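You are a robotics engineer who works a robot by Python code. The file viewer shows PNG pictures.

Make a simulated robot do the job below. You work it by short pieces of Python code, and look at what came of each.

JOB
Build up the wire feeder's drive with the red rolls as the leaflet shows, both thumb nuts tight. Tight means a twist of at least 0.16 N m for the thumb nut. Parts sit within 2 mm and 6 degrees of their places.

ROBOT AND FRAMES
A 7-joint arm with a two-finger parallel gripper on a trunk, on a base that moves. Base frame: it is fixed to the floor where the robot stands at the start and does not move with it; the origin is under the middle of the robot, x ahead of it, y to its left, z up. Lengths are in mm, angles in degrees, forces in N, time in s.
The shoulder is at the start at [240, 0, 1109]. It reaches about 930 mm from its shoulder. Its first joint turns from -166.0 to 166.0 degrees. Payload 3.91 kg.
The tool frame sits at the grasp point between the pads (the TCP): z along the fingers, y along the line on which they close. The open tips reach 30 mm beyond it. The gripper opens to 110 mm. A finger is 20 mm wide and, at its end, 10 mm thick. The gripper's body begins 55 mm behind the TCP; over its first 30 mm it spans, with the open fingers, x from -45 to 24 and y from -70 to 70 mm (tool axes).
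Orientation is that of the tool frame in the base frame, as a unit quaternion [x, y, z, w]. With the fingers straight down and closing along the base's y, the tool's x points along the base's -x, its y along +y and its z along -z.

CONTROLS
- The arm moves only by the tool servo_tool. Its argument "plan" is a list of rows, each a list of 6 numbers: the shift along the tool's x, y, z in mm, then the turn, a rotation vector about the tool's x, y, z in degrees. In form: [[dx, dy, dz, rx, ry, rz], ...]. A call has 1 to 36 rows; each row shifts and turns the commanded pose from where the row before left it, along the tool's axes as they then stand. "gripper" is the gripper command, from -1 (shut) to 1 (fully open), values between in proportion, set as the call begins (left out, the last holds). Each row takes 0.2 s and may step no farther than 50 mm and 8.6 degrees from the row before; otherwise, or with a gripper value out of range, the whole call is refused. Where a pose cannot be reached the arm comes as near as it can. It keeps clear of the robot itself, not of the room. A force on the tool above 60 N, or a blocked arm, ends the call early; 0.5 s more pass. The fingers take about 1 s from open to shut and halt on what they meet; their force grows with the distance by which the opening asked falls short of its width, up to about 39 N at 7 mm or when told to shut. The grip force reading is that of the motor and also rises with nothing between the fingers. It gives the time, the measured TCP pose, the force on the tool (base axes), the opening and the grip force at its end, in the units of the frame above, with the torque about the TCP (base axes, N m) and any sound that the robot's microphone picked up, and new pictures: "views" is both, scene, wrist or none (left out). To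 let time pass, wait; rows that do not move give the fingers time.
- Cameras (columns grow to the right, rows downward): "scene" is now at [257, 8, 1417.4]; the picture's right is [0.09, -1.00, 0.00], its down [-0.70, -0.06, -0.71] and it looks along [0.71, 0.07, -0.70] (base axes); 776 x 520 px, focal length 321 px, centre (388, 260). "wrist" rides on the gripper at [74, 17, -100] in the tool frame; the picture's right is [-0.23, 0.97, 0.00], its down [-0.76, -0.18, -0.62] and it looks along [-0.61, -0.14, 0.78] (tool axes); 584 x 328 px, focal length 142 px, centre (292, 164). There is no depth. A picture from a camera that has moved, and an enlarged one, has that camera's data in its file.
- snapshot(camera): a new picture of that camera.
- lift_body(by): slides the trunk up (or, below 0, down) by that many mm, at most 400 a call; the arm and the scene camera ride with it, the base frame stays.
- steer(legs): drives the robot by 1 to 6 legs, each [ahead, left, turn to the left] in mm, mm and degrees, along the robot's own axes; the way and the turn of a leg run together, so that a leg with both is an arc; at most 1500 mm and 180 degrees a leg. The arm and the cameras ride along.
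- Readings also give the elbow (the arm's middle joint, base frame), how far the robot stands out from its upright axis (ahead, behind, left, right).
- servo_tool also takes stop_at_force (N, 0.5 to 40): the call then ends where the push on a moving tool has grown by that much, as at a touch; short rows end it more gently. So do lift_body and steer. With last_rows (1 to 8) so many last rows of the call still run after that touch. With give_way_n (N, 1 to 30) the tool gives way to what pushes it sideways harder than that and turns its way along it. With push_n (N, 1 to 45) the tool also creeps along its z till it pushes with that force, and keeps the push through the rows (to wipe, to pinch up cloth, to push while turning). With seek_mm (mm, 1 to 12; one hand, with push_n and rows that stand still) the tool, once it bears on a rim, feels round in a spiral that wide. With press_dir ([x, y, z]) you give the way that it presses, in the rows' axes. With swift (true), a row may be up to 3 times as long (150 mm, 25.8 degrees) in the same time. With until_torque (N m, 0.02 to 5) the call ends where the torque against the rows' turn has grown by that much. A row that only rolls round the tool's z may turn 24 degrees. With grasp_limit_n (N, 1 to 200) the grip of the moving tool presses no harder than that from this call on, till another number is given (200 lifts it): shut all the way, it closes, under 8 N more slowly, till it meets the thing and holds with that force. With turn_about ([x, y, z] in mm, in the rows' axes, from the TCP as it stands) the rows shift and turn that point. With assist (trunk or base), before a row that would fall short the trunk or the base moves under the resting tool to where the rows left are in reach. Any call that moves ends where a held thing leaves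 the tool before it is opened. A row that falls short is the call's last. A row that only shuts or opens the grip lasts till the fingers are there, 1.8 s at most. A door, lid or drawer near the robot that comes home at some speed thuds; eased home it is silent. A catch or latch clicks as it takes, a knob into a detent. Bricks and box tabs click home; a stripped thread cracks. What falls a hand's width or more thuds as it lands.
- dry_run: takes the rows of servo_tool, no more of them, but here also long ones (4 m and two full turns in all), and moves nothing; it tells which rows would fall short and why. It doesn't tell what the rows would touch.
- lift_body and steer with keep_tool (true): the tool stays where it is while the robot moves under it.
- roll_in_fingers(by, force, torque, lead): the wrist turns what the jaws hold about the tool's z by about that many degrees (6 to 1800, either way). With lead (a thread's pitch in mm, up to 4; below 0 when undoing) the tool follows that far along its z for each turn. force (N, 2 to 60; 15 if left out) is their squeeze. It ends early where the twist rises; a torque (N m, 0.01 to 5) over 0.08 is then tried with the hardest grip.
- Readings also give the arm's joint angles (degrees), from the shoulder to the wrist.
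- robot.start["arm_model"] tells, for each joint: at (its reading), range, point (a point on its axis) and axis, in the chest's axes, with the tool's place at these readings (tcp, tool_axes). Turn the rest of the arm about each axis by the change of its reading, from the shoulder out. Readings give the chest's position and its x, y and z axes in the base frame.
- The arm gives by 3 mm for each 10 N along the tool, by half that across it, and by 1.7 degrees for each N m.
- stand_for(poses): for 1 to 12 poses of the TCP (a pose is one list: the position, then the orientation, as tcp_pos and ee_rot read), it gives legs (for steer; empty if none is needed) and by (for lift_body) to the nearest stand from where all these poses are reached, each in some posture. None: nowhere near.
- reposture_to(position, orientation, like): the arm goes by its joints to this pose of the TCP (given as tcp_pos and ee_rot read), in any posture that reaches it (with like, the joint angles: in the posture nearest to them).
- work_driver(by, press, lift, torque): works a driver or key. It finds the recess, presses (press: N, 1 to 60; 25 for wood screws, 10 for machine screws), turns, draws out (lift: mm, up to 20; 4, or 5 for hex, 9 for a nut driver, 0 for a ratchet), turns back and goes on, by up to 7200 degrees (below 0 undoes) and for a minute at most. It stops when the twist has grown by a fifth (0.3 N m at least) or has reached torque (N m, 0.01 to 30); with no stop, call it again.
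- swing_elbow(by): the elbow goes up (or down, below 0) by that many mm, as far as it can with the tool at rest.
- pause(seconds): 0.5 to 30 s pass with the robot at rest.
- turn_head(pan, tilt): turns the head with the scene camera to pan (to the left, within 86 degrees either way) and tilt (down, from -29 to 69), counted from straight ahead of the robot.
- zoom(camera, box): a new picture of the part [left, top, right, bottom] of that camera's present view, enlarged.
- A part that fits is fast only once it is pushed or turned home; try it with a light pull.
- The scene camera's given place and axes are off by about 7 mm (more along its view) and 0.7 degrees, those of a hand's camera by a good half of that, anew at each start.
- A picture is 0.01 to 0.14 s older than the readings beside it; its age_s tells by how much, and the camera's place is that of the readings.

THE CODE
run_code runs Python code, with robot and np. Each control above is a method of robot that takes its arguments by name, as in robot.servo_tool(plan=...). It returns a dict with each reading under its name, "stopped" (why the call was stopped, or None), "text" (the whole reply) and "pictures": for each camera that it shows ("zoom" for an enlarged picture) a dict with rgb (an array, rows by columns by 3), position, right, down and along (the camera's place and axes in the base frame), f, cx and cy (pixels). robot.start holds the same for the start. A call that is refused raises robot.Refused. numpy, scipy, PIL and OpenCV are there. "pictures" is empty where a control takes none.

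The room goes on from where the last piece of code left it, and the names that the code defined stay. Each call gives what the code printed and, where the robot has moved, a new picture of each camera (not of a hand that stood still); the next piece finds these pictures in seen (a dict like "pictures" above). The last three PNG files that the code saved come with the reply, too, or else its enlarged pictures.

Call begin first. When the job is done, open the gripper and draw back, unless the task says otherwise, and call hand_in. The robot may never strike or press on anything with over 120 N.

Request:
begin()

```text
The code runs in /workdir/runs/start0.
time_s: 0.0
tcp_pos: [437.9, -232.8, 1137.4]
ee_rot: [0.0, 1.0, -0.001, 0.001]
contact_force: [0.2, -0.9, 0.6]
ft_torque: [0.01, 0.02, 0.0]
width: 109.9
grasp_force: 0.0
joint angles: [-23.3, 112.2, 58.1, 127.0, 52.8, 99.4, 66.7]
elbow: [553.5, 102.1, 1262.0]
trunk travel left (down, up): [-624.0, 59.0]
robot x, y, heading: [2.2, -0.7, -0.0]
stands out: [628.0, 340.0, 340.0, 340.0]
chest position: [140.3, -0.3, 1108.4]
chest axes: [[1.0, 0.0, 0.0], [0.0, 1.0, 0.0], [0.0, 0.0, 1.0]]
head pan, tilt: [5.3, 44.7]
at 0 s; pictures: scene, wrist
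```

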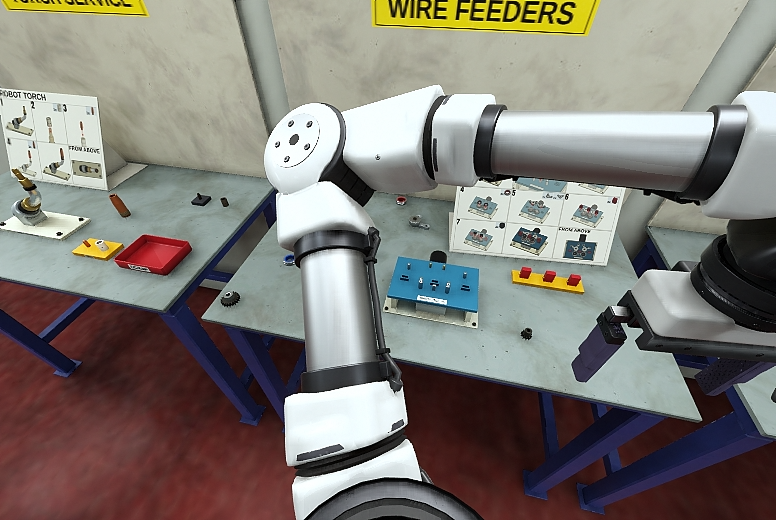

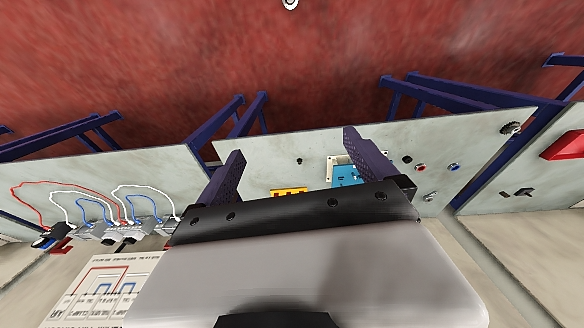

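```python
print(robot.start.keys())
print(robot.start['text'])
print(robot.start['arm_model'])
for k,v in robot.start['pictures'].items():
    print(k,{a:b for a,b in v.items() if a!='rgb'})
from PIL import Image
def zs(cam,box,name):
    r=robot.zoom(camera=cam,box=box)
    p=r['pictures']['zoom']
    Image.fromarray(p['rgb']).save(name)
    return p
p=zs('scene',[440,170,630,297],'a.png')
print(p['rgb'].shape,{a:b for a,b in p.items() if a!='rgb'})
p=zs('scene',[370,240,500,340],'b.png')
```

```text
dict_keys(['stopped', 'text', 'time_s', 'tcp_pos', 'ee_rot', 'contact_force', 'ft_torque', 'width', 'grasp_force', 'joint angles', 'elbow', 'trunk travel left (down, up)', 'robot x, y, heading', 'stands out', 'chest position', 'chest axes', 'head pan, tilt', 'pictures', 'arm_model'])
time_s: 0.0
tcp_pos: [437.9, -232.8, 1137.4]
ee_rot: [0.0, 1.0, -0.001, 0.001]
contact_force: [0.2, -0.9, 0.6]
ft_torque: [0.01, 0.02, 0.0]
width: 109.9
grasp_force: 0.0
joint angles: [-23.3, 112.2, 58.1, 127.0, 52.8, 99.4, 66.7]
elbow: [553.5, 102.1, 1262.0]
trunk travel left (down, up): [-624.0, 59.0]
robot x, y, heading: [2.2, -0.7, -0.0]
stands out: [628.0, 340.0, 340.0, 340.0]
chest position: [140.3, -0.3, 1108.4]
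chest axes: [[1.0, 0.0, 0.0], [0.0, 1.0, 0.0], [0.0, 0.0, 1.0]]
head pan, tilt: [5.3, 44.7]
{'at': [-23.35, 112.17, 58.08, 127.04, 52.82, 99.41, 66.74], 'range': [[-164.0, 164.0], [-66.0, 124.0], [-147.0, 147.0], [2.0, 147.0], [-164.0, 164.0], [-115.0, 115.0], [-172.0, 172.0]], 'point': [[100.0, 0.0, 100.0], [100.0, 0.0, 0.0], [191.8, 39.6, 40.8], [411.5, 101.8, 153.1], [393.8, -10.5, 193.0], [298.3, -232.3, 233.0], [298.3, -232.3, 163.0]], 'axis': [[0.0, 0.0, -1.0], [0.3963, -0.9181, 0.0], [0.8502, 0.367, 0.3774], [0.5036, -0.3585, -0.786], [-0.3899, -0.9062, 0.1636], [0.9186, -0.3952, -0.0001], [-0.0001, -0.0001, -1.0]], 'slides': [False, False, False, False, False, False, False], 'tcp': [298.3, -232.3, 28.0], 'tool_axes': [[-1.0, 0.0003, 0.0001], [0.0003, 1.0, -0.0001], [-0.0001, -0.0001, -1.0]]}
scene {'position': array([ 257. ,    8. , 1417.4]), 'right': array([ 0.0921, -0.9957,  0.    ]), 'down': array([-0.7004, -0.0648, -0.7109]), 'along': array([ 0.7078,  0.0655, -0.7033]), 'f': 320.6, 'cx': 388.0, 'cy': 260.0, 'age_s': 0.035}
wrist {'position': array([ 365. , -215.3, 1237.3]), 'right': array([2.283e-01, 9.736e-01, 1.000e-04]), 'down': array([ 0.7611, -0.1786,  0.6235]), 'along': array([ 0.6071, -0.1422, -0.7818]), 'f': 142.0, 'cx': 292.0, 'cy': 164.0, 'age_s': 0.033}
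(520, 776, 3) {'position': array([ 257. ,    8. , 1417.4]), 'right': array([ 0.0921, -0.9957,  0.    ]), 'down': array([-0.7004, -0.0648, -0.7109]), 'along': array([ 0.7078,  0.0655, -0.7033]), 'f': 1309.3, 'cx': -212.4, 'cy': 368.2, 'age_s': 0.035}
at 0 s; pictures: a.png, b.png
```

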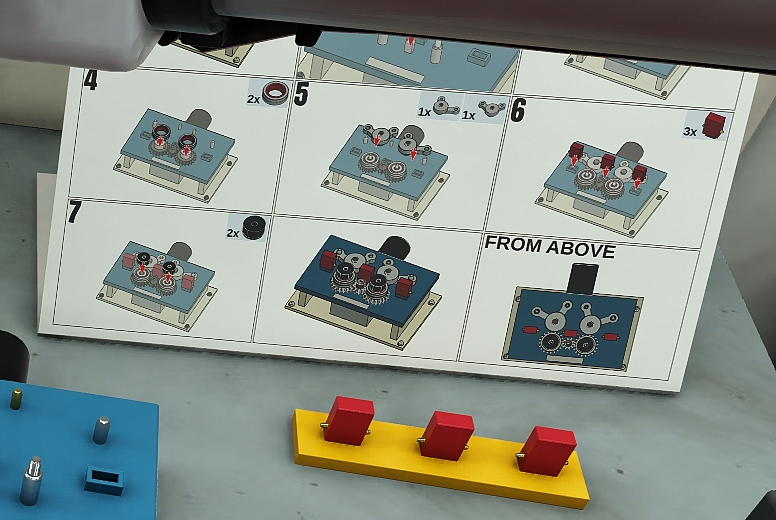

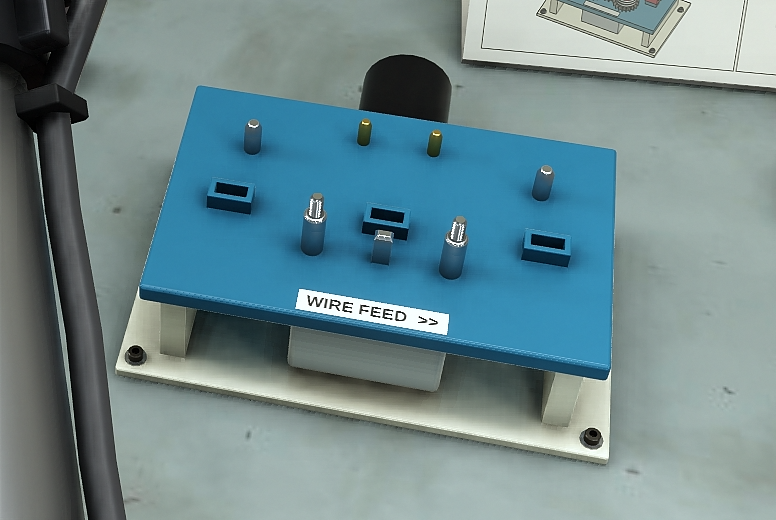

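```python
from scipy.spatial.transform import Rotation as Rot
import cv2, math
S={'last':robot.start}
def upd(r):
    if 'tcp_pos' in r: S['last']=r
    return r
def pose():
    r=S['last']; return np.array(r['tcp_pos'],float), Rot.from_quat(r['ee_rot'])
def brief(r):
    print({k:(np.round(r[k],3).tolist() if k in r and not isinstance(r[k],(str,type(None))) else r.get(k)) for k in ['stopped','time_s','tcp_pos','ee_rot','contact_force','ft_torque','width','grasp_force','joint angles']})
r=upd(robot.swing_elbow(by=-250))
print(r['text'])
```

```text
time_s: 1.2
tcp_pos: [437.9, -232.8, 1137.7]
ee_rot: [0.0, 1.0, -0.002, 0.001]
contact_force: [0.4, 0.6, 0.4]
ft_torque: [0.02, 0.02, -0.01]
width: 109.9
grasp_force: 0.0
joint angles: [-12.2, 97.0, 51.3, 126.9, 58.8, 115.0, 55.8]
elbow: [593.0, 49.5, 1172.9]
out of reach, approached as far as the arm can: row 1
trunk travel left (down, up): [-624.0, 59.0]
robot x, y, heading: [2.2, -0.7, -0.0]
stands out: [665.0, 340.0, 340.0, 340.0]
chest position: [139.4, -0.6, 1108.2]
chest axes: [[1.0, 0.0, 0.0001], [0.0, 1.0, -0.0001], [-0.0001, 0.0001, 1.0]]
head pan, tilt: [5.3, 44.7]
at 1 s; pictures: scene, wrist
```

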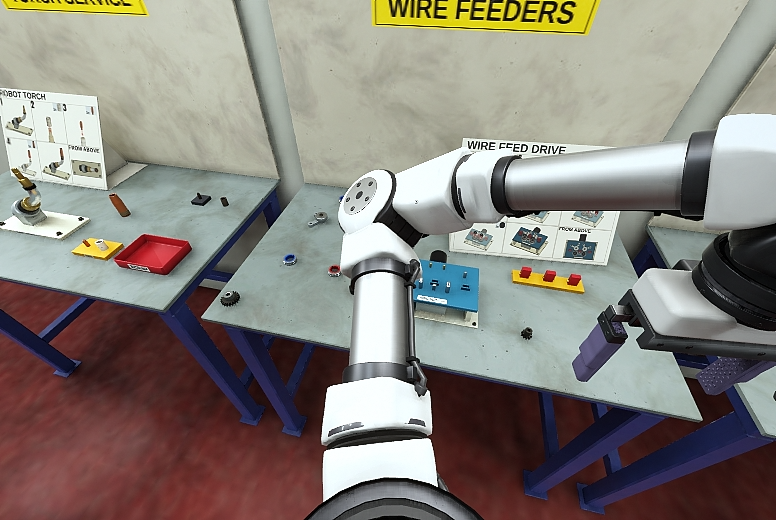

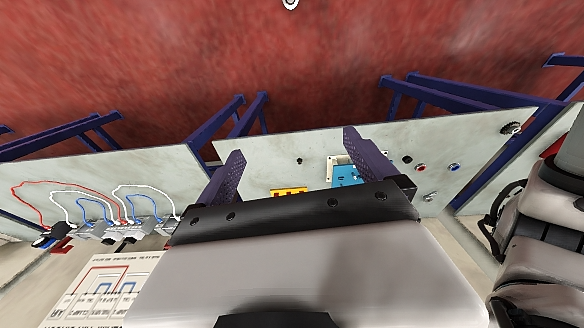

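```python
def ray(p,u,v):
    d=np.array(p['along'])+np.array(p['right'])*(u-p['cx'])/p['f']+np.array(p['down'])*(v-p['cy'])/p['f']
    return np.array(p['position'],float), d/np.linalg.norm(d)
def tri(obs):
    A=np.zeros((3,3));b=np.zeros(3)
    for p,u,v in obs:
        o,d=ray(p,u,v);M=np.eye(3)-np.outer(d,d);A+=M;b+=M@o
    X=np.linalg.solve(A,b)
    res=[np.linalg.norm(np.cross(X-ray(p,u,v)[0],ray(p,u,v)[1])) for p,u,v in obs]
    return X,np.round(res,2)
def onz(p,u,v,z):
    o,d=ray(p,u,v);return o+d*(z-o[2])/d[2]
def proj(p,X):
    d=np.array(X,float)-np.array(p['position']);z=d@np.array(p['along'])
    return np.array([p['cx']+p['f']*(d@np.array(p['right']))/z,p['cy']+p['f']*(d@np.array(p['down']))/z])
sc=seen['scene'];wr=seen['wrist']
print(tri([(sc,527,334),(wr,299.5,161)]))
print(tri([(sc,230,298),(wr,511,128)]))
print(tri([(sc,290,260),(wr,454,167)]))
print(tri([(sc,701,421),(wr,212,141)]))
def rows_to(P,R,step=40,astep=8,P0=None,R0=None,n=None):
    p0,r0=pose()
    if P0 is not None:p0=np.array(P0,float)
    if R0 is not None:r0=R0
    P=np.array(P,float)
    if R is None:R=r0
    rv=(r0.inv()*R).as_rotvec()
    if n is None:
        n=max(1,int(np.ceil(np.linalg.norm(P-p0)/step)),int(np.ceil(np.degrees(np.linalg.norm(rv))/astep)))
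    rows=[];rc=r0
    for i in range(n):
        d=rc.inv().apply((P-p0)/n)
        rows.append([float(x) for x in list(d)+list(np.degrees(rv/n))])
        rc=rc*Rot.from_rotvec(rv/n)
    return rows
RD=Rot.from_quat([0,1,0,0])
def RZ(a): return Rot.from_euler('z',a,degrees=True)*RD
print(robot.dry_run(plan=rows_to([300,-520,1050],RZ(0)))['text'])
```

```text
(array([ 672.13518665, -259.0611725 ,  817.95734237]), array([9.19, 9.19]))
(array([719.86100562, 442.50399984, 794.49780289]), array([4.41, 4.41]))
(array([864.09839394, 335.21753849, 795.7671242 ]), array([5.49, 5.49]))
(array([ 539.59975162, -562.47911777,  773.85414502]), array([11.54, 11.54]))
every row is in reach
at 1 s; pictures: scene, wrist
```

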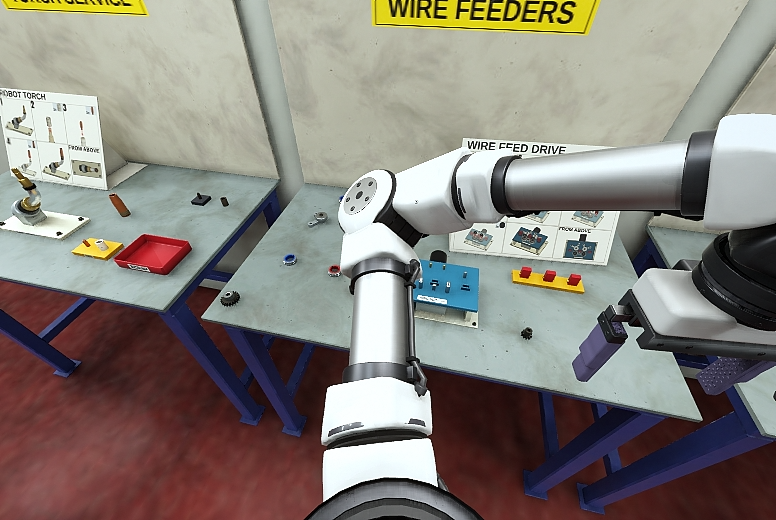

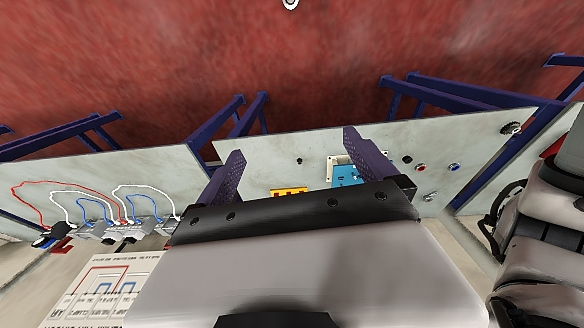

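```python
def go(P,R=None,step=40,astep=8,n=None,**kw):
    rows=rows_to(P,R,step,astep,n=n)
    r=None
    for i in range(0,len(rows),36):
        r=upd(robot.servo_tool(plan=rows[i:i+36],**kw))
        if r['stopped'] or 'out of reach' in r['text']:
            print('!!',r['text']);break
    return r
r=go([200,-560,1080],RZ(-30));print(r['text'])
```

```text
time_s: 3.8
tcp_pos: [200.3, -560.7, 1079.5]
ee_rot: [0.259, 0.966, 0.005, -0.001]
contact_force: [-0.6, 0.9, 0.4]
ft_torque: [-0.01, 0.04, -0.01]
width: 109.9
grasp_force: 0.0
joint angles: [51.1, 109.0, 85.1, 81.5, 71.5, 97.8, 75.4]
elbow: [427.3, -287.7, 1231.0]
joints allow a turn about the tool's z of: [100.0, -250.0]
trunk travel left (down, up): [-624.0, 59.0]
robot x, y, heading: [2.2, -0.7, -0.0]
stands out: [498.0, 340.0, 340.0, 628.0]
chest position: [139.5, -0.7, 1107.8]
chest axes: [[1.0, 0.0001, 0.0], [-0.0001, 1.0, -0.0001], [0.0, 0.0001, 1.0]]
head pan, tilt: [5.3, 44.7]
at 4 s; pictures: scene, wrist
```

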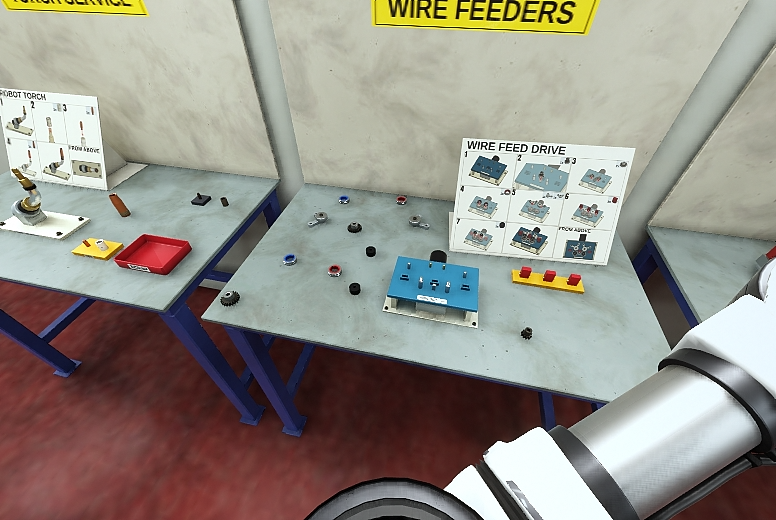

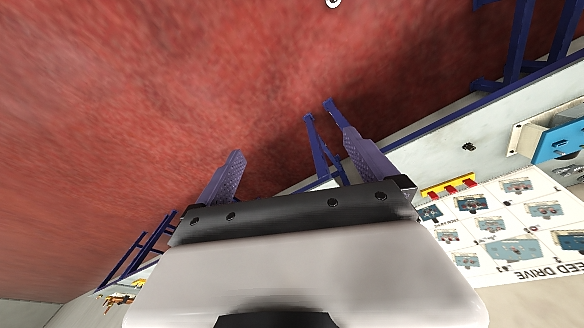

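```python
sc0=seen['scene']
p=zs('scene',[445,135,640,268],'a.png')
p=zs('scene',[270,185,440,305],'b.png')
p=zs('scene',[455,148,575,222],'c.png')
```

```text
at 4 s; pictures: a.png, b.png, c.png
```

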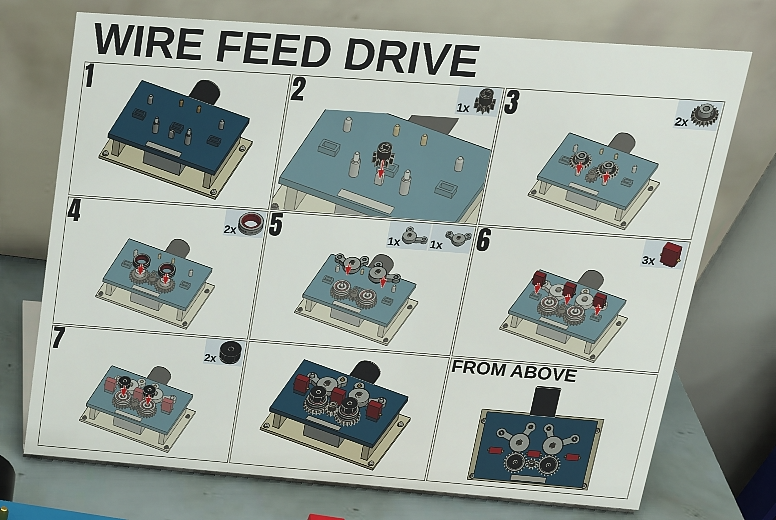

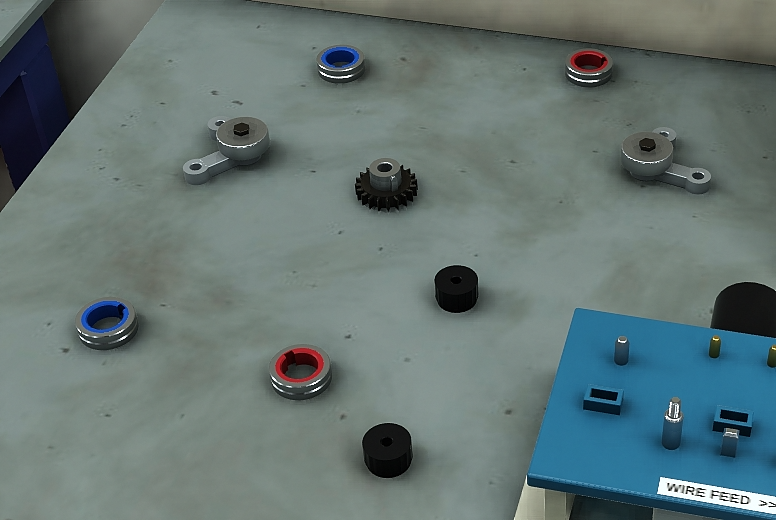

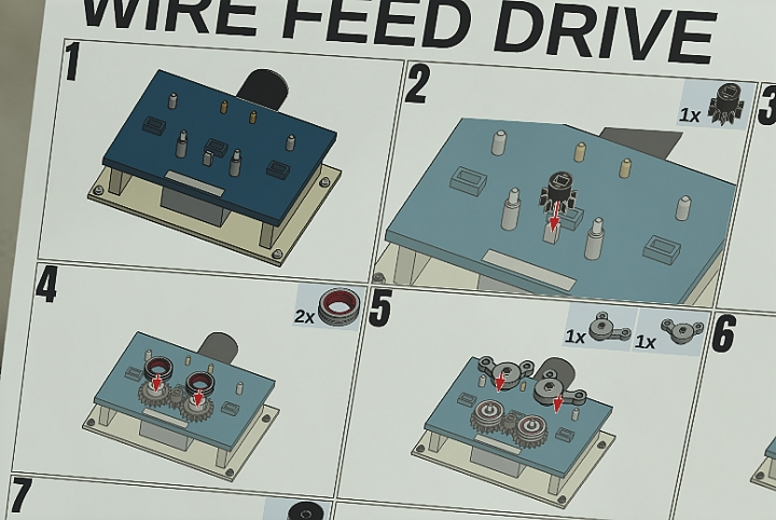

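```python
Z=790
pts={'cFL':(202,318),'cFR':(701,421),'cBL':(304,183),'gearA':(230,300),'gearB':(354,229),'blue1':(290,261),'blue2':(345,200),'red1':(336,271),'red2':(402,201),'armL':(321,220),'armR':(414,222),'nut1':(370,253),'nut2':(355,290),'pinion':(527,335),'baseFL':(383,309),'baseFR':(477,328),'rackL':(513,281),'rackR':(584,293),'leafL':(449,250),'leafR':(608,265)}
for k,v in pts.items(): print(k,np.round(onz(sc0,*v,Z)))
p=zs('scene',[555,228,615,268],'a.png')
p=zs('scene',[505,318,550,348],'b.png')
p=zs('scene',[205,282,255,315],'c.png')
```

```text
cFL [654. 483. 790.]
cFR [ 520. -546.  790.]
cBL [1258.  410.  790.]
gearA [711. 441. 790.]
gearB [1012.  183.  790.]
blue1 [858. 336. 790.]
blue2 [1164.  240.  790.]
red1 [832. 201. 790.]
red2 [1176.   45.  790.]
armL [1047.  295.  790.]
armR [1064.    0.  790.]
nut1 [910. 120. 790.]
nut2 [771. 140. 790.]
pinion [ 677. -266.  790.]
baseFL [719.  63. 790.]
baseFR [ 686. -157.  790.]
rackL [ 840. -265.  790.]
rackR [ 815. -435.  790.]
leafL [ 944. -104.  790.]
leafR [ 923. -534.  790.]
at 4 s; pictures: a.png, b.png, c.png
```

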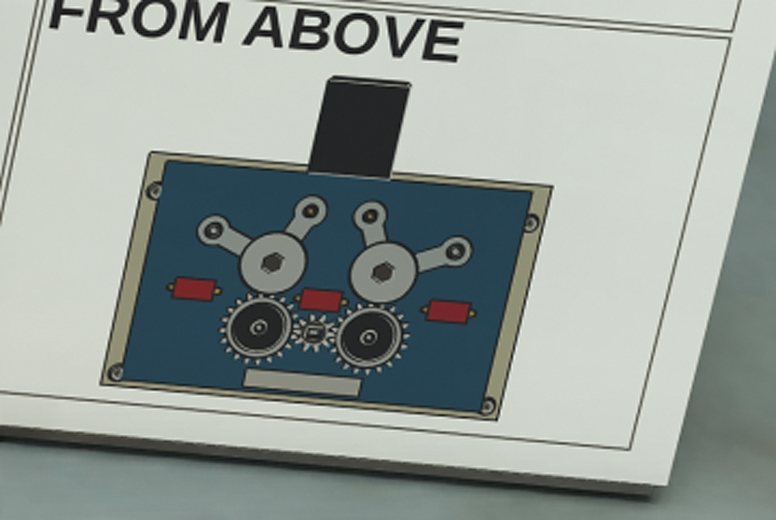

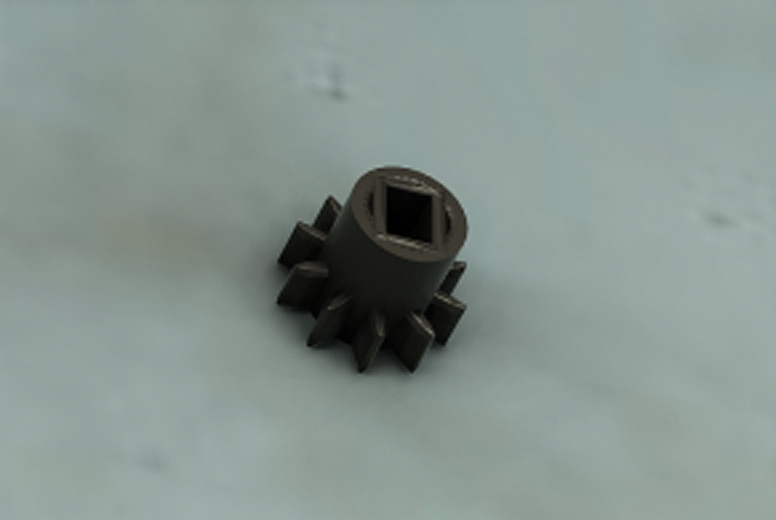

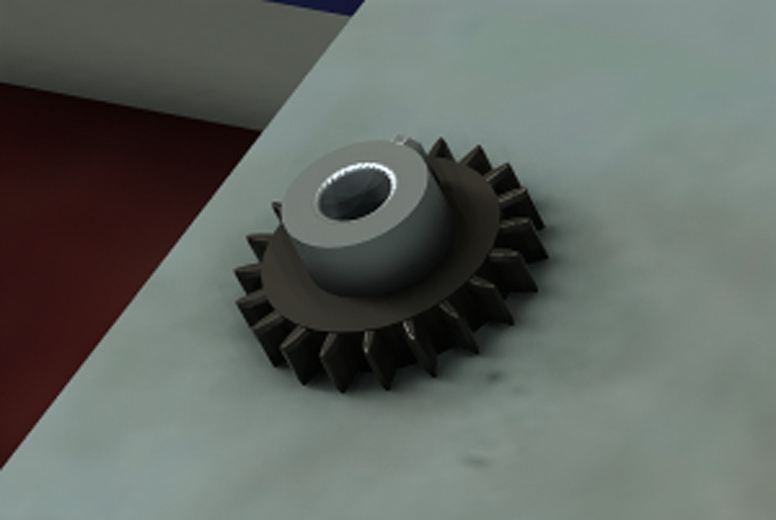

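```python
r=upd(robot.turn_head(pan=0,tilt=69));print(r['text'])
q=RZ(-7.4).as_quat().tolist()
for P in ([[1176,45,815]+q,[770,-60,870]+q],[[1064,0,815]+q,[1047,295,815]+q,[711,441,815]+q,[677,-266,815]+q,[770,-60,870]+q]):
    print(robot.stand_for(poses=P)['text'])
```

```text
time_s: 5.0
tcp_pos: [199.3, -561.1, 1078.0]
ee_rot: [0.259, 0.966, 0.002, 0.0]
contact_force: [0.6, -0.1, -0.6]
ft_torque: [0.01, -0.01, 0.0]
width: 109.9
grasp_force: 0.0
joint angles: [51.0, 109.0, 85.0, 81.9, 71.6, 97.5, 75.1]
elbow: [427.3, -287.7, 1231.0]
trunk travel left (down, up): [-624.0, 59.0]
robot x, y, heading: [2.2, -0.7, -0.0]
stands out: [498.0, 340.0, 340.0, 627.0]
chest position: [139.5, -0.7, 1107.8]
chest axes: [[1.0, 0.0, 0.0], [0.0, 1.0, 0.0], [0.0, 0.0, 1.0]]
head pan, tilt: [0.1, 68.7]
legs: [[375.0, 150.0, 0.0]]
by: -200.0
legs: [[300.0, 150.0, 0.0]]
by: 0.0
at 5 s; pictures: scene, wrist
```

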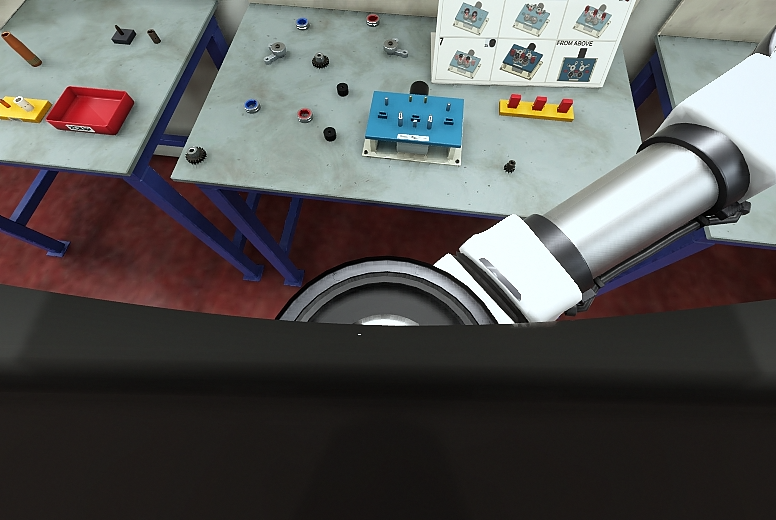

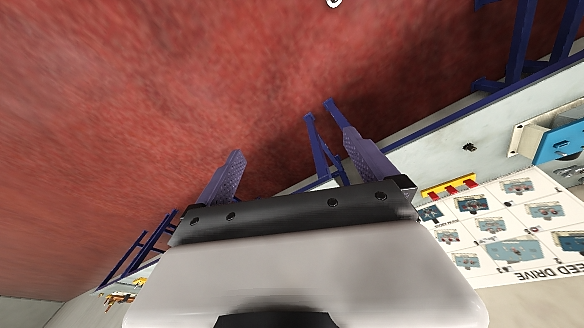

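```python
r=upd(robot.turn_head(pan=-10,tilt=45))
r=upd(robot.steer(legs=[[200,10,-7.4]]));print(r['text'])
```

```text
time_s: 8.2
tcp_pos: [327.7, -583.0, 1079.5]
ee_rot: [0.318, 0.948, 0.003, 0.001]
contact_force: [-0.5, 0.2, -0.2]
ft_torque: [0.03, 0.02, 0.01]
width: 109.9
grasp_force: 0.0
joint angles: [51.0, 109.0, 85.0, 81.8, 71.6, 97.5, 75.2]
elbow: [585.0, -335.7, 1224.7]
trunk travel left (down, up): [-622.0, 60.0]
robot x, y, heading: [199.8, -3.0, -7.0]
stands out: [499.0, 340.0, 340.0, 627.0]
chest position: [337.6, -18.8, 1106.8]
chest axes: [[0.9923, -0.1238, -0.0004], [0.1238, 0.9923, 0.0], [0.0004, 0.0, 1.0]]
head pan, tilt: [-10.1, 45.0]
at 8 s; pictures: scene, wrist
```

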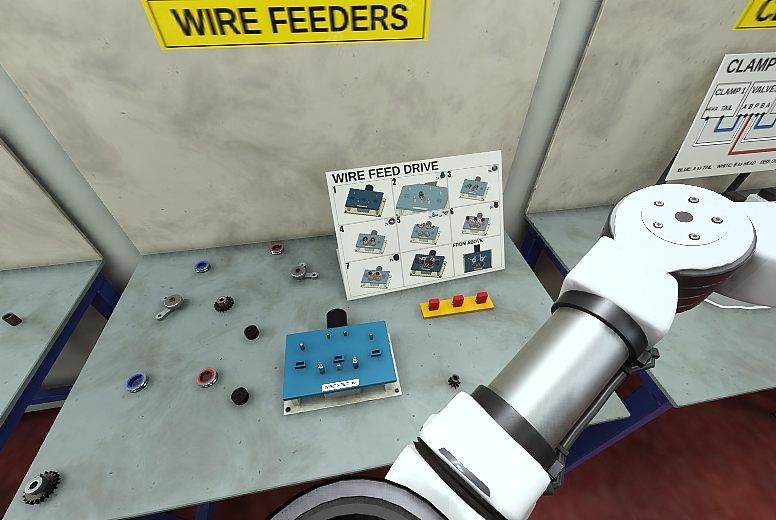

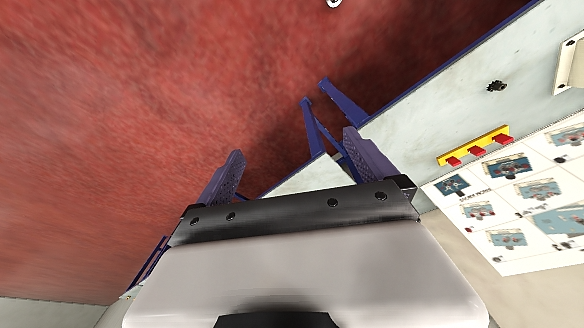

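```python
sc1=seen['scene']
p=zs('scene',[388,165,508,245],'a.png')
p=zs('scene',[335,212,455,298],'b.png')
p=zs('scene',[400,205,510,285],'c.png')
```

```text
at 8 s; pictures: a.png, b.png, c.png
```

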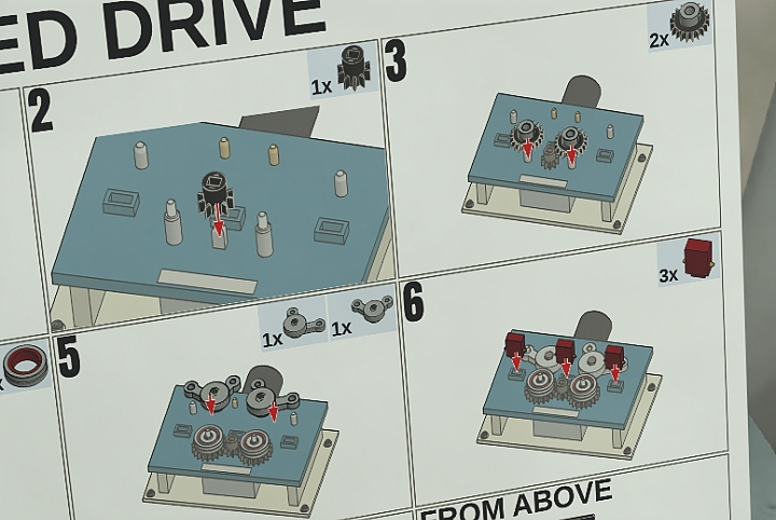

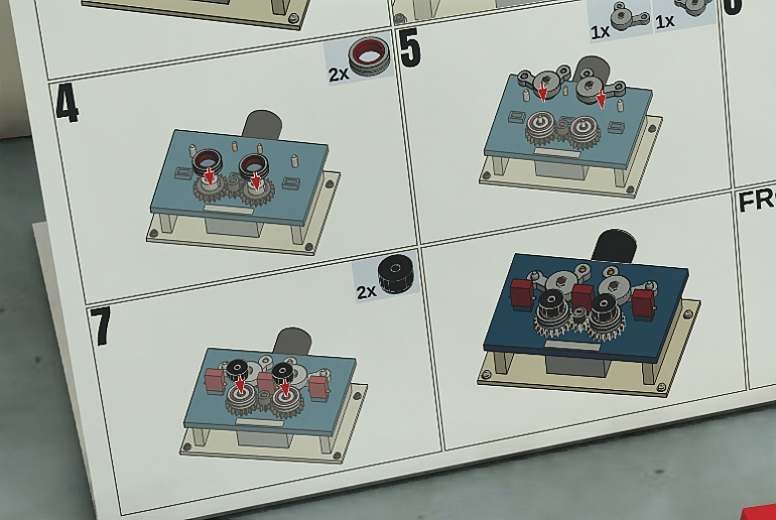

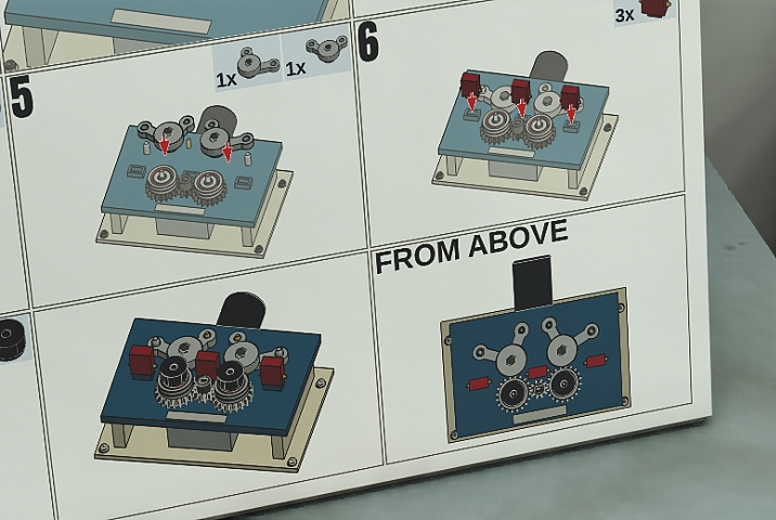

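```python
p=zs('scene',[275,305,410,420],'a.png')
p=zs('scene',[415,280,500,330],'b.png')
p=zs('scene',[145,235,330,345],'c.png')
```

```text
at 8 s; pictures: a.png, b.png, c.png
```

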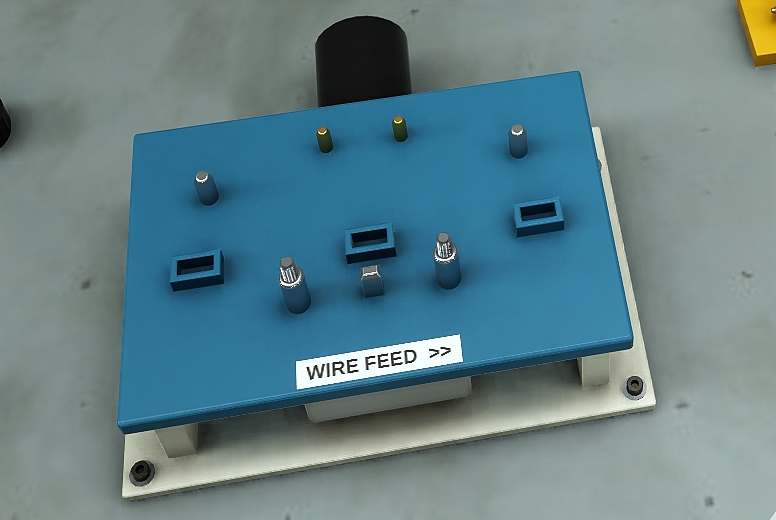

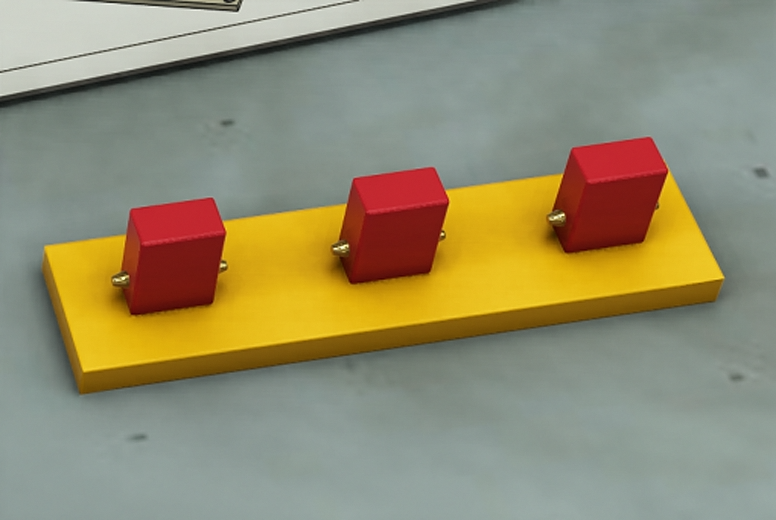

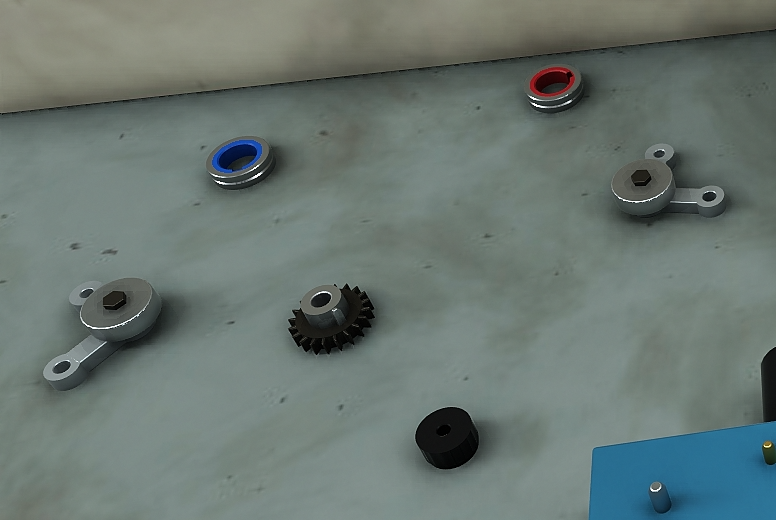

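```python
def zinv(box,u,v,W=776):
    s=(box[2]-box[0])/W
    return box[0]+u*s, box[1]+v*s
p0=robot.start['pictures']['scene']
A={'stL':((318,196),(287,262)),'stR':((460,219),(444,237)),'pvL':((254,122),(202,176)),'pvR':((546,169),(517,129)),'cFL':((140,287),(119,428)),'cFR':((610,369),(633,338)),'cBL':((198,86),(134,135)),'cBR':((616,150),(580,71))}
for k,(a,b) in A.items():
    ua=zinv([370,240,500,340],*a) 
    # zoom may keep aspect: use returned camera data instead
print({a:b for a,b in p.items() if a!='rgb'})
zb=robot.zoom(camera='scene',box=[275,305,410,420])['pictures']['zoom']
print(zb['rgb'].shape,{a:b for a,b in zb.items() if a!='rgb'})
za=dict(p0); s=776/ (100*776/520); 
s=5.2; za['f']=p0['f']*s; za['cx']=388+(p0['cx']-435)*s; za['cy']=260+(p0['cy']-290)*s
for k,(a,b) in A.items(): print(k,tri([(za,*a),(zb,*b)]))
AM=robot.start['arm_model']
def fk(q):
    T=np.eye(4);pts=[]
    for i in range(7):
        ax=np.array(AM['axis'][i]);ax=ax/np.linalg.norm(ax);pt=np.array(AM['point'][i])
        pts.append(T[:3,:3]@pt+T[:3,3])
        Rr=Rot.from_rotvec(ax*np.radians(q[i]-AM['at'][i])).as_matrix()
        M=np.eye(4);M[:3,:3]=Rr;M[:3,3]=pt-Rr@pt
        T=T@M
    return T[:3,:3]@np.array(AM['tcp'])+T[:3,3], T[:3,:3]@np.array(AM['tool_axes']).T, pts
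L=S['last'];C=np.array(L['chest axes']);cp=np.array(L['chest position'])
P,Rm,pp=fk(L['joint angles']);print(C@P+cp,C.T@P+cp,L['tcp_pos'],C.T@pp[3]+cp)
```

```text
{'position': array([ 450. ,  -48.8, 1415.4]), 'right': array([-2.954e-01, -9.554e-01,  1.000e-04]), 'down': array([-0.6757,  0.2089, -0.7069]), 'along': array([ 0.6754, -0.2089, -0.7073]), 'f': 1344.6, 'cx': 1019.3, 'cy': 134.2, 'age_s': 0.021}
(520, 776, 3) {'position': array([ 450. ,  -48.8, 1415.4]), 'right': array([-2.954e-01, -9.554e-01,  1.000e-04]), 'down': array([-0.6757,  0.2089, -0.7069]), 'along': array([ 0.6754, -0.2089, -0.7073]), 'f': 1449.5, 'cx': 593.7, 'cy': -203.5, 'age_s': 0.021}
stL (array([741.24317683, -18.48953619, 889.9159197 ]), array([3.88, 3.88]))
stR (array([735.08337869, -78.83568451, 887.74954917]), array([3.52, 3.52]))
pvL (array([798.37715496,  10.58767932, 874.82596946]), array([3.84, 3.84]))
pvR (array([ 785.39559868, -121.60166775,  869.2151262 ]), array([3.67, 3.67]))
cFL (array([710.61330513,  54.72873449, 858.01451054]), array([3.67, 3.67]))
cFR (array([ 690.03046572, -143.47181779,  850.80421737]), array([3.74, 3.74]))
cBL (array([839.81714258,  38.95111481, 855.75775813]), array([4.15, 4.15]))
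cBR (array([ 817.8055656 , -159.6861925 ,  851.28702306]), array([3.58, 3.58]))
[ 465.91016462 -568.06850169 1078.94856172] [ 327.00145865 -582.75428115 1078.90111171] [327.7, -583.0, 1079.5] [ 586.30616757 -337.90711504 1226.77639726]
at 8 s; pictures: 029_zoom.png
```

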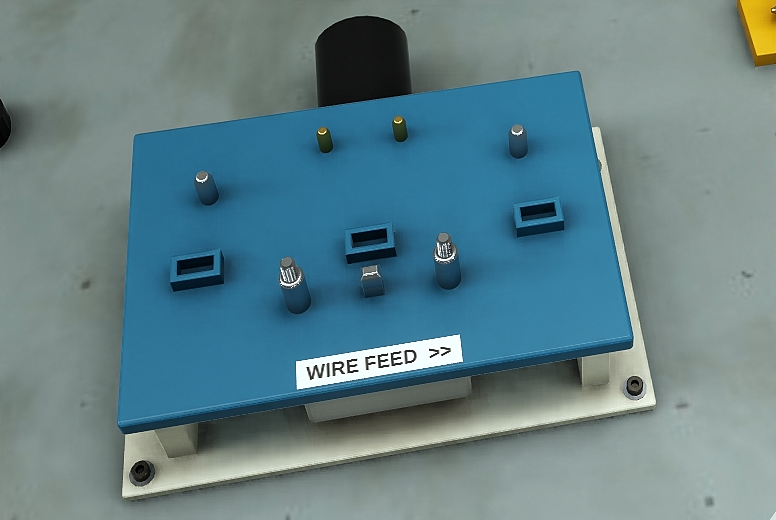

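```python
print(robot.dry_run(plan=rows_to([760,-50,1000],RZ(-7)))['text'])
r=go([720,-330,1050],RZ(-7))
r=go([760,-50,1000],RZ(-7));print(r['text'])
```

```text
every row is in reach
time_s: 13.2
tcp_pos: [758.8, -49.8, 997.8]
ee_rot: [0.06, 0.998, -0.004, 0.0]
contact_force: [0.4, -0.5, -0.2]
ft_torque: [0.02, 0.0, 0.01]
width: 109.9
grasp_force: 0.0
joint angles: [-72.2, 93.4, 73.2, 135.7, 75.3, 98.8, 114.6]
elbow: [614.8, 276.7, 1136.9]
joints allow a turn about the tool's z of: [60.0, -160.0]
trunk travel left (down, up): [-622.0, 60.0]
robot x, y, heading: [200.3, -3.0, -7.0]
stands out: [610.0, 340.0, 396.0, 340.0]
chest position: [337.4, -18.8, 1104.5]
chest axes: [[0.9923, -0.124, 0.0], [0.124, 0.9923, -0.0002], [0.0, 0.0002, 1.0]]
head pan, tilt: [-10.1, 45.0]
at 13 s; pictures: scene, wrist
```

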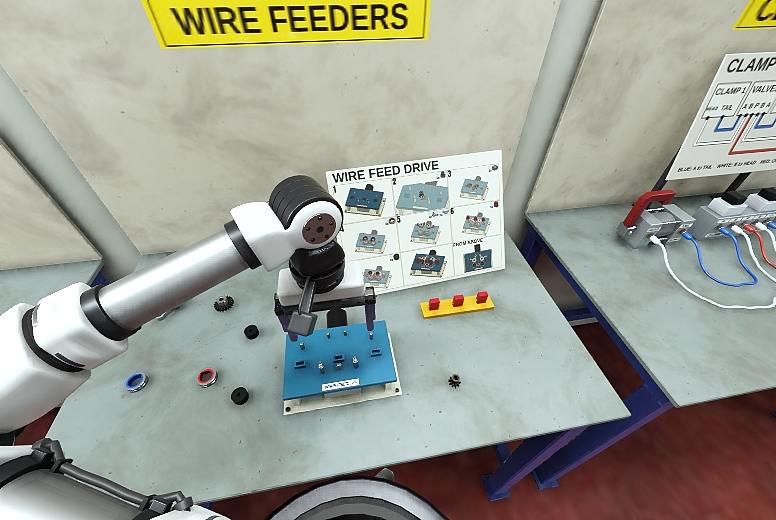

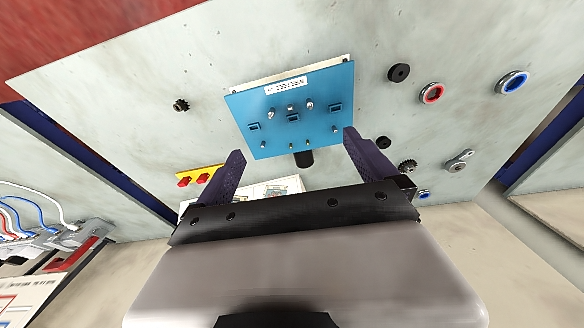

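```python
import time
t=time.time()
p=zs('wrist',[215,50,365,170],'a.png');print(time.time()-t,p['rgb'].shape,{a:b for a,b in p.items() if a!='rgb'})
for i in range(3):
    r=upd(robot.pause(seconds=0.5));brief(r)
    w=robot.snapshot(camera='wrist');print(w.keys());w=w['pictures']['wrist'];print({a:b for a,b in w.items() if a!='rgb'})
```

```text
1.4394135475158691 (328, 584, 3) {'position': array([ 687.4,  -22.3, 1096.9]), 'right': array([ 0.3433,  0.9392, -0.0061]), 'down': array([ 0.7354, -0.2647,  0.6238]), 'along': array([ 0.5843, -0.2187, -0.7816]), 'f': 388.1, 'cx': 297.5, 'cy': 311.6, 'age_s': 0.038}
{'stopped': None, 'time_s': 13.7, 'tcp_pos': [758.7, -50.3, 998.1], 'ee_rot': [0.061, 0.998, -0.001, -0.001], 'contact_force': [0.3, 0.1, 0.1], 'ft_torque': [0.02, -0.02, 0.02], 'width': 109.9, 'grasp_force': 0.1, 'joint angles': [-72.1, 93.6, 73.2, 135.7, 75.3, 98.9, 114.5]}
dict_keys(['stopped', 'text', 'taken', 'pictures'])
{'position': array([ 686.6,  -21.4, 1099.2]), 'right': array([ 0.3425,  0.9395, -0.0045]), 'down': array([ 0.7351, -0.2651,  0.624 ]), 'along': array([ 0.585 , -0.217 , -0.7814]), 'f': 142.0, 'cx': 292.0, 'cy': 164.0, 'age_s': 0.047}
{'stopped': None, 'time_s': 14.2, 'tcp_pos': [758.8, -50.3, 998.2], 'ee_rot': [0.061, 0.998, -0.001, -0.001], 'contact_force': [0.1, 0.0, 0.3], 'ft_torque': [0.02, 0.01, 0.05], 'width': 109.9, 'grasp_force': 0.0, 'joint angles': [-72.1, 93.6, 73.2, 135.7, 75.3, 98.9, 114.4]}
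dict_keys(['stopped', 'text', 'taken', 'pictures'])
{'position': array([ 686.6,  -21.5, 1099.2]), 'right': array([ 0.3423,  0.9396, -0.0044]), 'down': array([ 0.7351, -0.2649,  0.624 ]), 'along': array([ 0.5852, -0.2169, -0.7814]), 'f': 142.0, 'cx': 292.0, 'cy': 164.0, 'age_s': 0.022}
{'stopped': None, 'time_s': 14.7, 'tcp_pos': [758.8, -50.3, 998.2], 'ee_rot': [0.061, 0.998, -0.001, -0.001], 'contact_force': [0.7, 0.0, -0.3], 'ft_torque': [-0.01, 0.04, -0.01], 'width': 109.9, 'grasp_force': 0.0, 'joint angles': [-72.1, 93.6, 73.2, 135.7, 75.3, 98.9, 114.4]}
dict_keys(['stopped', 'text', 'taken', 'pictures'])
{'position': array([ 686.6,  -21.5, 1099.2]), 'right': array([ 0.3423,  0.9396, -0.0045]), 'down': array([ 0.7351, -0.2648,  0.6241]), 'along': array([ 0.5852, -0.2169, -0.7813]), 'f': 142.0, 'cx': 292.0, 'cy': 164.0, 'age_s': 0.03}
at 15 s; pictures: scene, wrist, a.png
```

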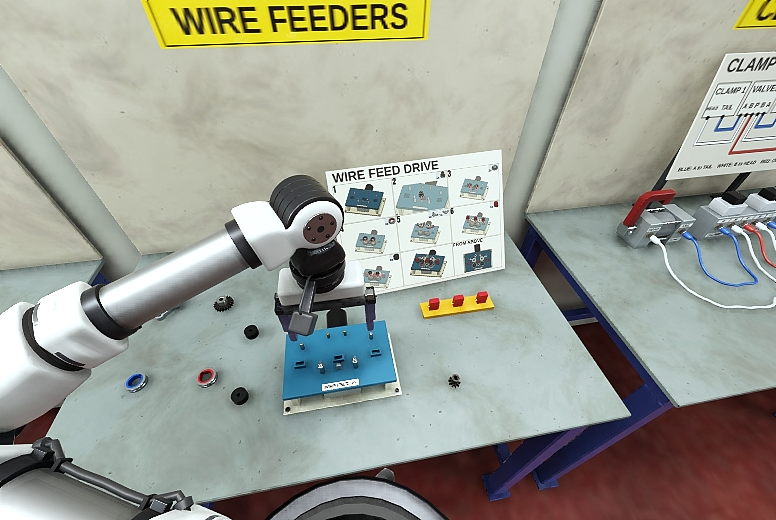

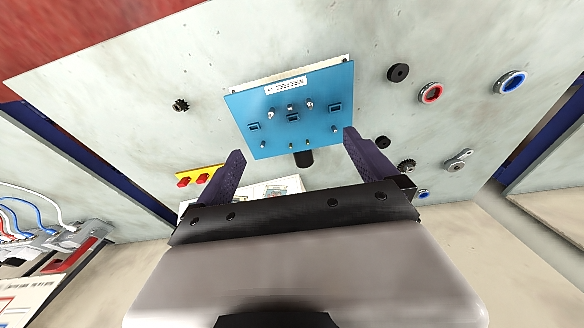

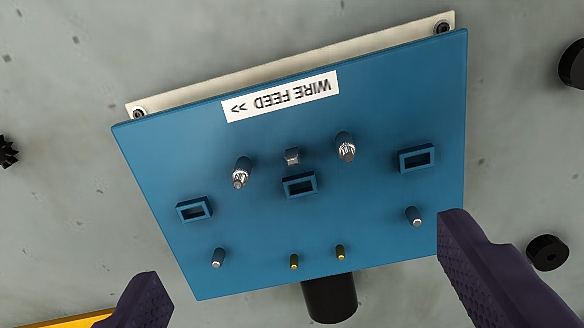

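```python
import pickle,os
def hires(cam,box,s=4):
    W,H=(584,328) if cam=='wrist' else (776,520)
    w,h=W/s,H/s
    nx=max(1,int(np.ceil((box[2]-box[0])/w-1e-6)));ny=max(1,int(np.ceil((box[3]-box[1])/h-1e-6)))
    x0=(box[0]+box[2])/2-nx*w/2;y0=(box[1]+box[3])/2-ny*h/2
    x0=float(np.clip(round(x0),0,np.floor(W-nx*w)));y0=float(np.clip(round(y0),0,np.floor(H-ny*h)))
    img=np.zeros((ny*H,nx*W,3),np.uint8);out=None
    for j in range(ny):
        for i in range(nx):
            p=robot.zoom(camera=cam,box=[x0+i*w,y0+j*h,x0+(i+1)*w,y0+(j+1)*h])['pictures']['zoom']
            img[j*H:(j+1)*H,i*W:(i+1)*W]=p['rgb']
            if out is None: out=dict(p)
            else:
                if abs(p['cx']+i*W-out['cx'])>0.3 or abs(p['cy']+j*H-out['cy'])>0.3: print('tile mismatch',p['cx']+i*W-out['cx'],p['cy']+j*H-out['cy'])
    out['rgb']=img;out['cam']=cam
    L=S['last'];out['rd']={k:v for k,v in L.items() if k not in('pictures','text','arm_model')}
    return out
def settle(t=0.6): return upd(robot.pause(seconds=t))
def save(p,name='a.png',scale=1):
    im=p['rgb'] if isinstance(p,dict) else p
    if scale!=1: im=cv2.resize(im,None,fx=scale,fy=scale,interpolation=cv2.INTER_CUBIC if scale>1 else cv2.INTER_AREA)
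    Image.fromarray(im).save(name)
def wnom():
    P,R=pose()
    return {'position':P+R.apply([74,17,-100]),'right':R.apply([-0.228,0.974,0]),'down':R.apply([-0.761,-0.178,-0.623]),'along':R.apply([-0.607,-0.142,0.782]),'f':142.,'cx':292.,'cy':164.}
def boxof(c,X,m=4):
    U=np.array([proj(c,x) for x in X]);return [U[:,0].min()-m,U[:,1].min()-m,U[:,0].max()+m,U[:,1].max()+m]
PC=np.array([[710,55,855],[690,-143,855],[818,-160,855],[840,39,855.]])
CAL=[]
def calview():
    settle()
    b=boxof(wnom(),PC,8);b[3]=min(b[3],200);b[1]=max(b[1],0)
    v=hires('wrist',b,4);CAL.append(v);return v
v=calview();save(v,'a.png')
go([780,-50,945],RZ(-7));v=calview();save(v,'b.png')
brief(S['last'])
```

```text
{'stopped': None, 'time_s': 16.8, 'tcp_pos': [780.0, -51.3, 944.5], 'ee_rot': [0.06, 0.998, -0.003, 0.003], 'contact_force': [-0.2, 0.7, -0.3], 'ft_torque': [0.01, 0.04, 0.01], 'width': 109.9, 'grasp_force': 0.1, 'joint angles': [-70.9, 90.0, 82.1, 134.0, 84.6, 95.3, 116.3]}
at 17 s; pictures: scene, wrist, a.png, b.png
```

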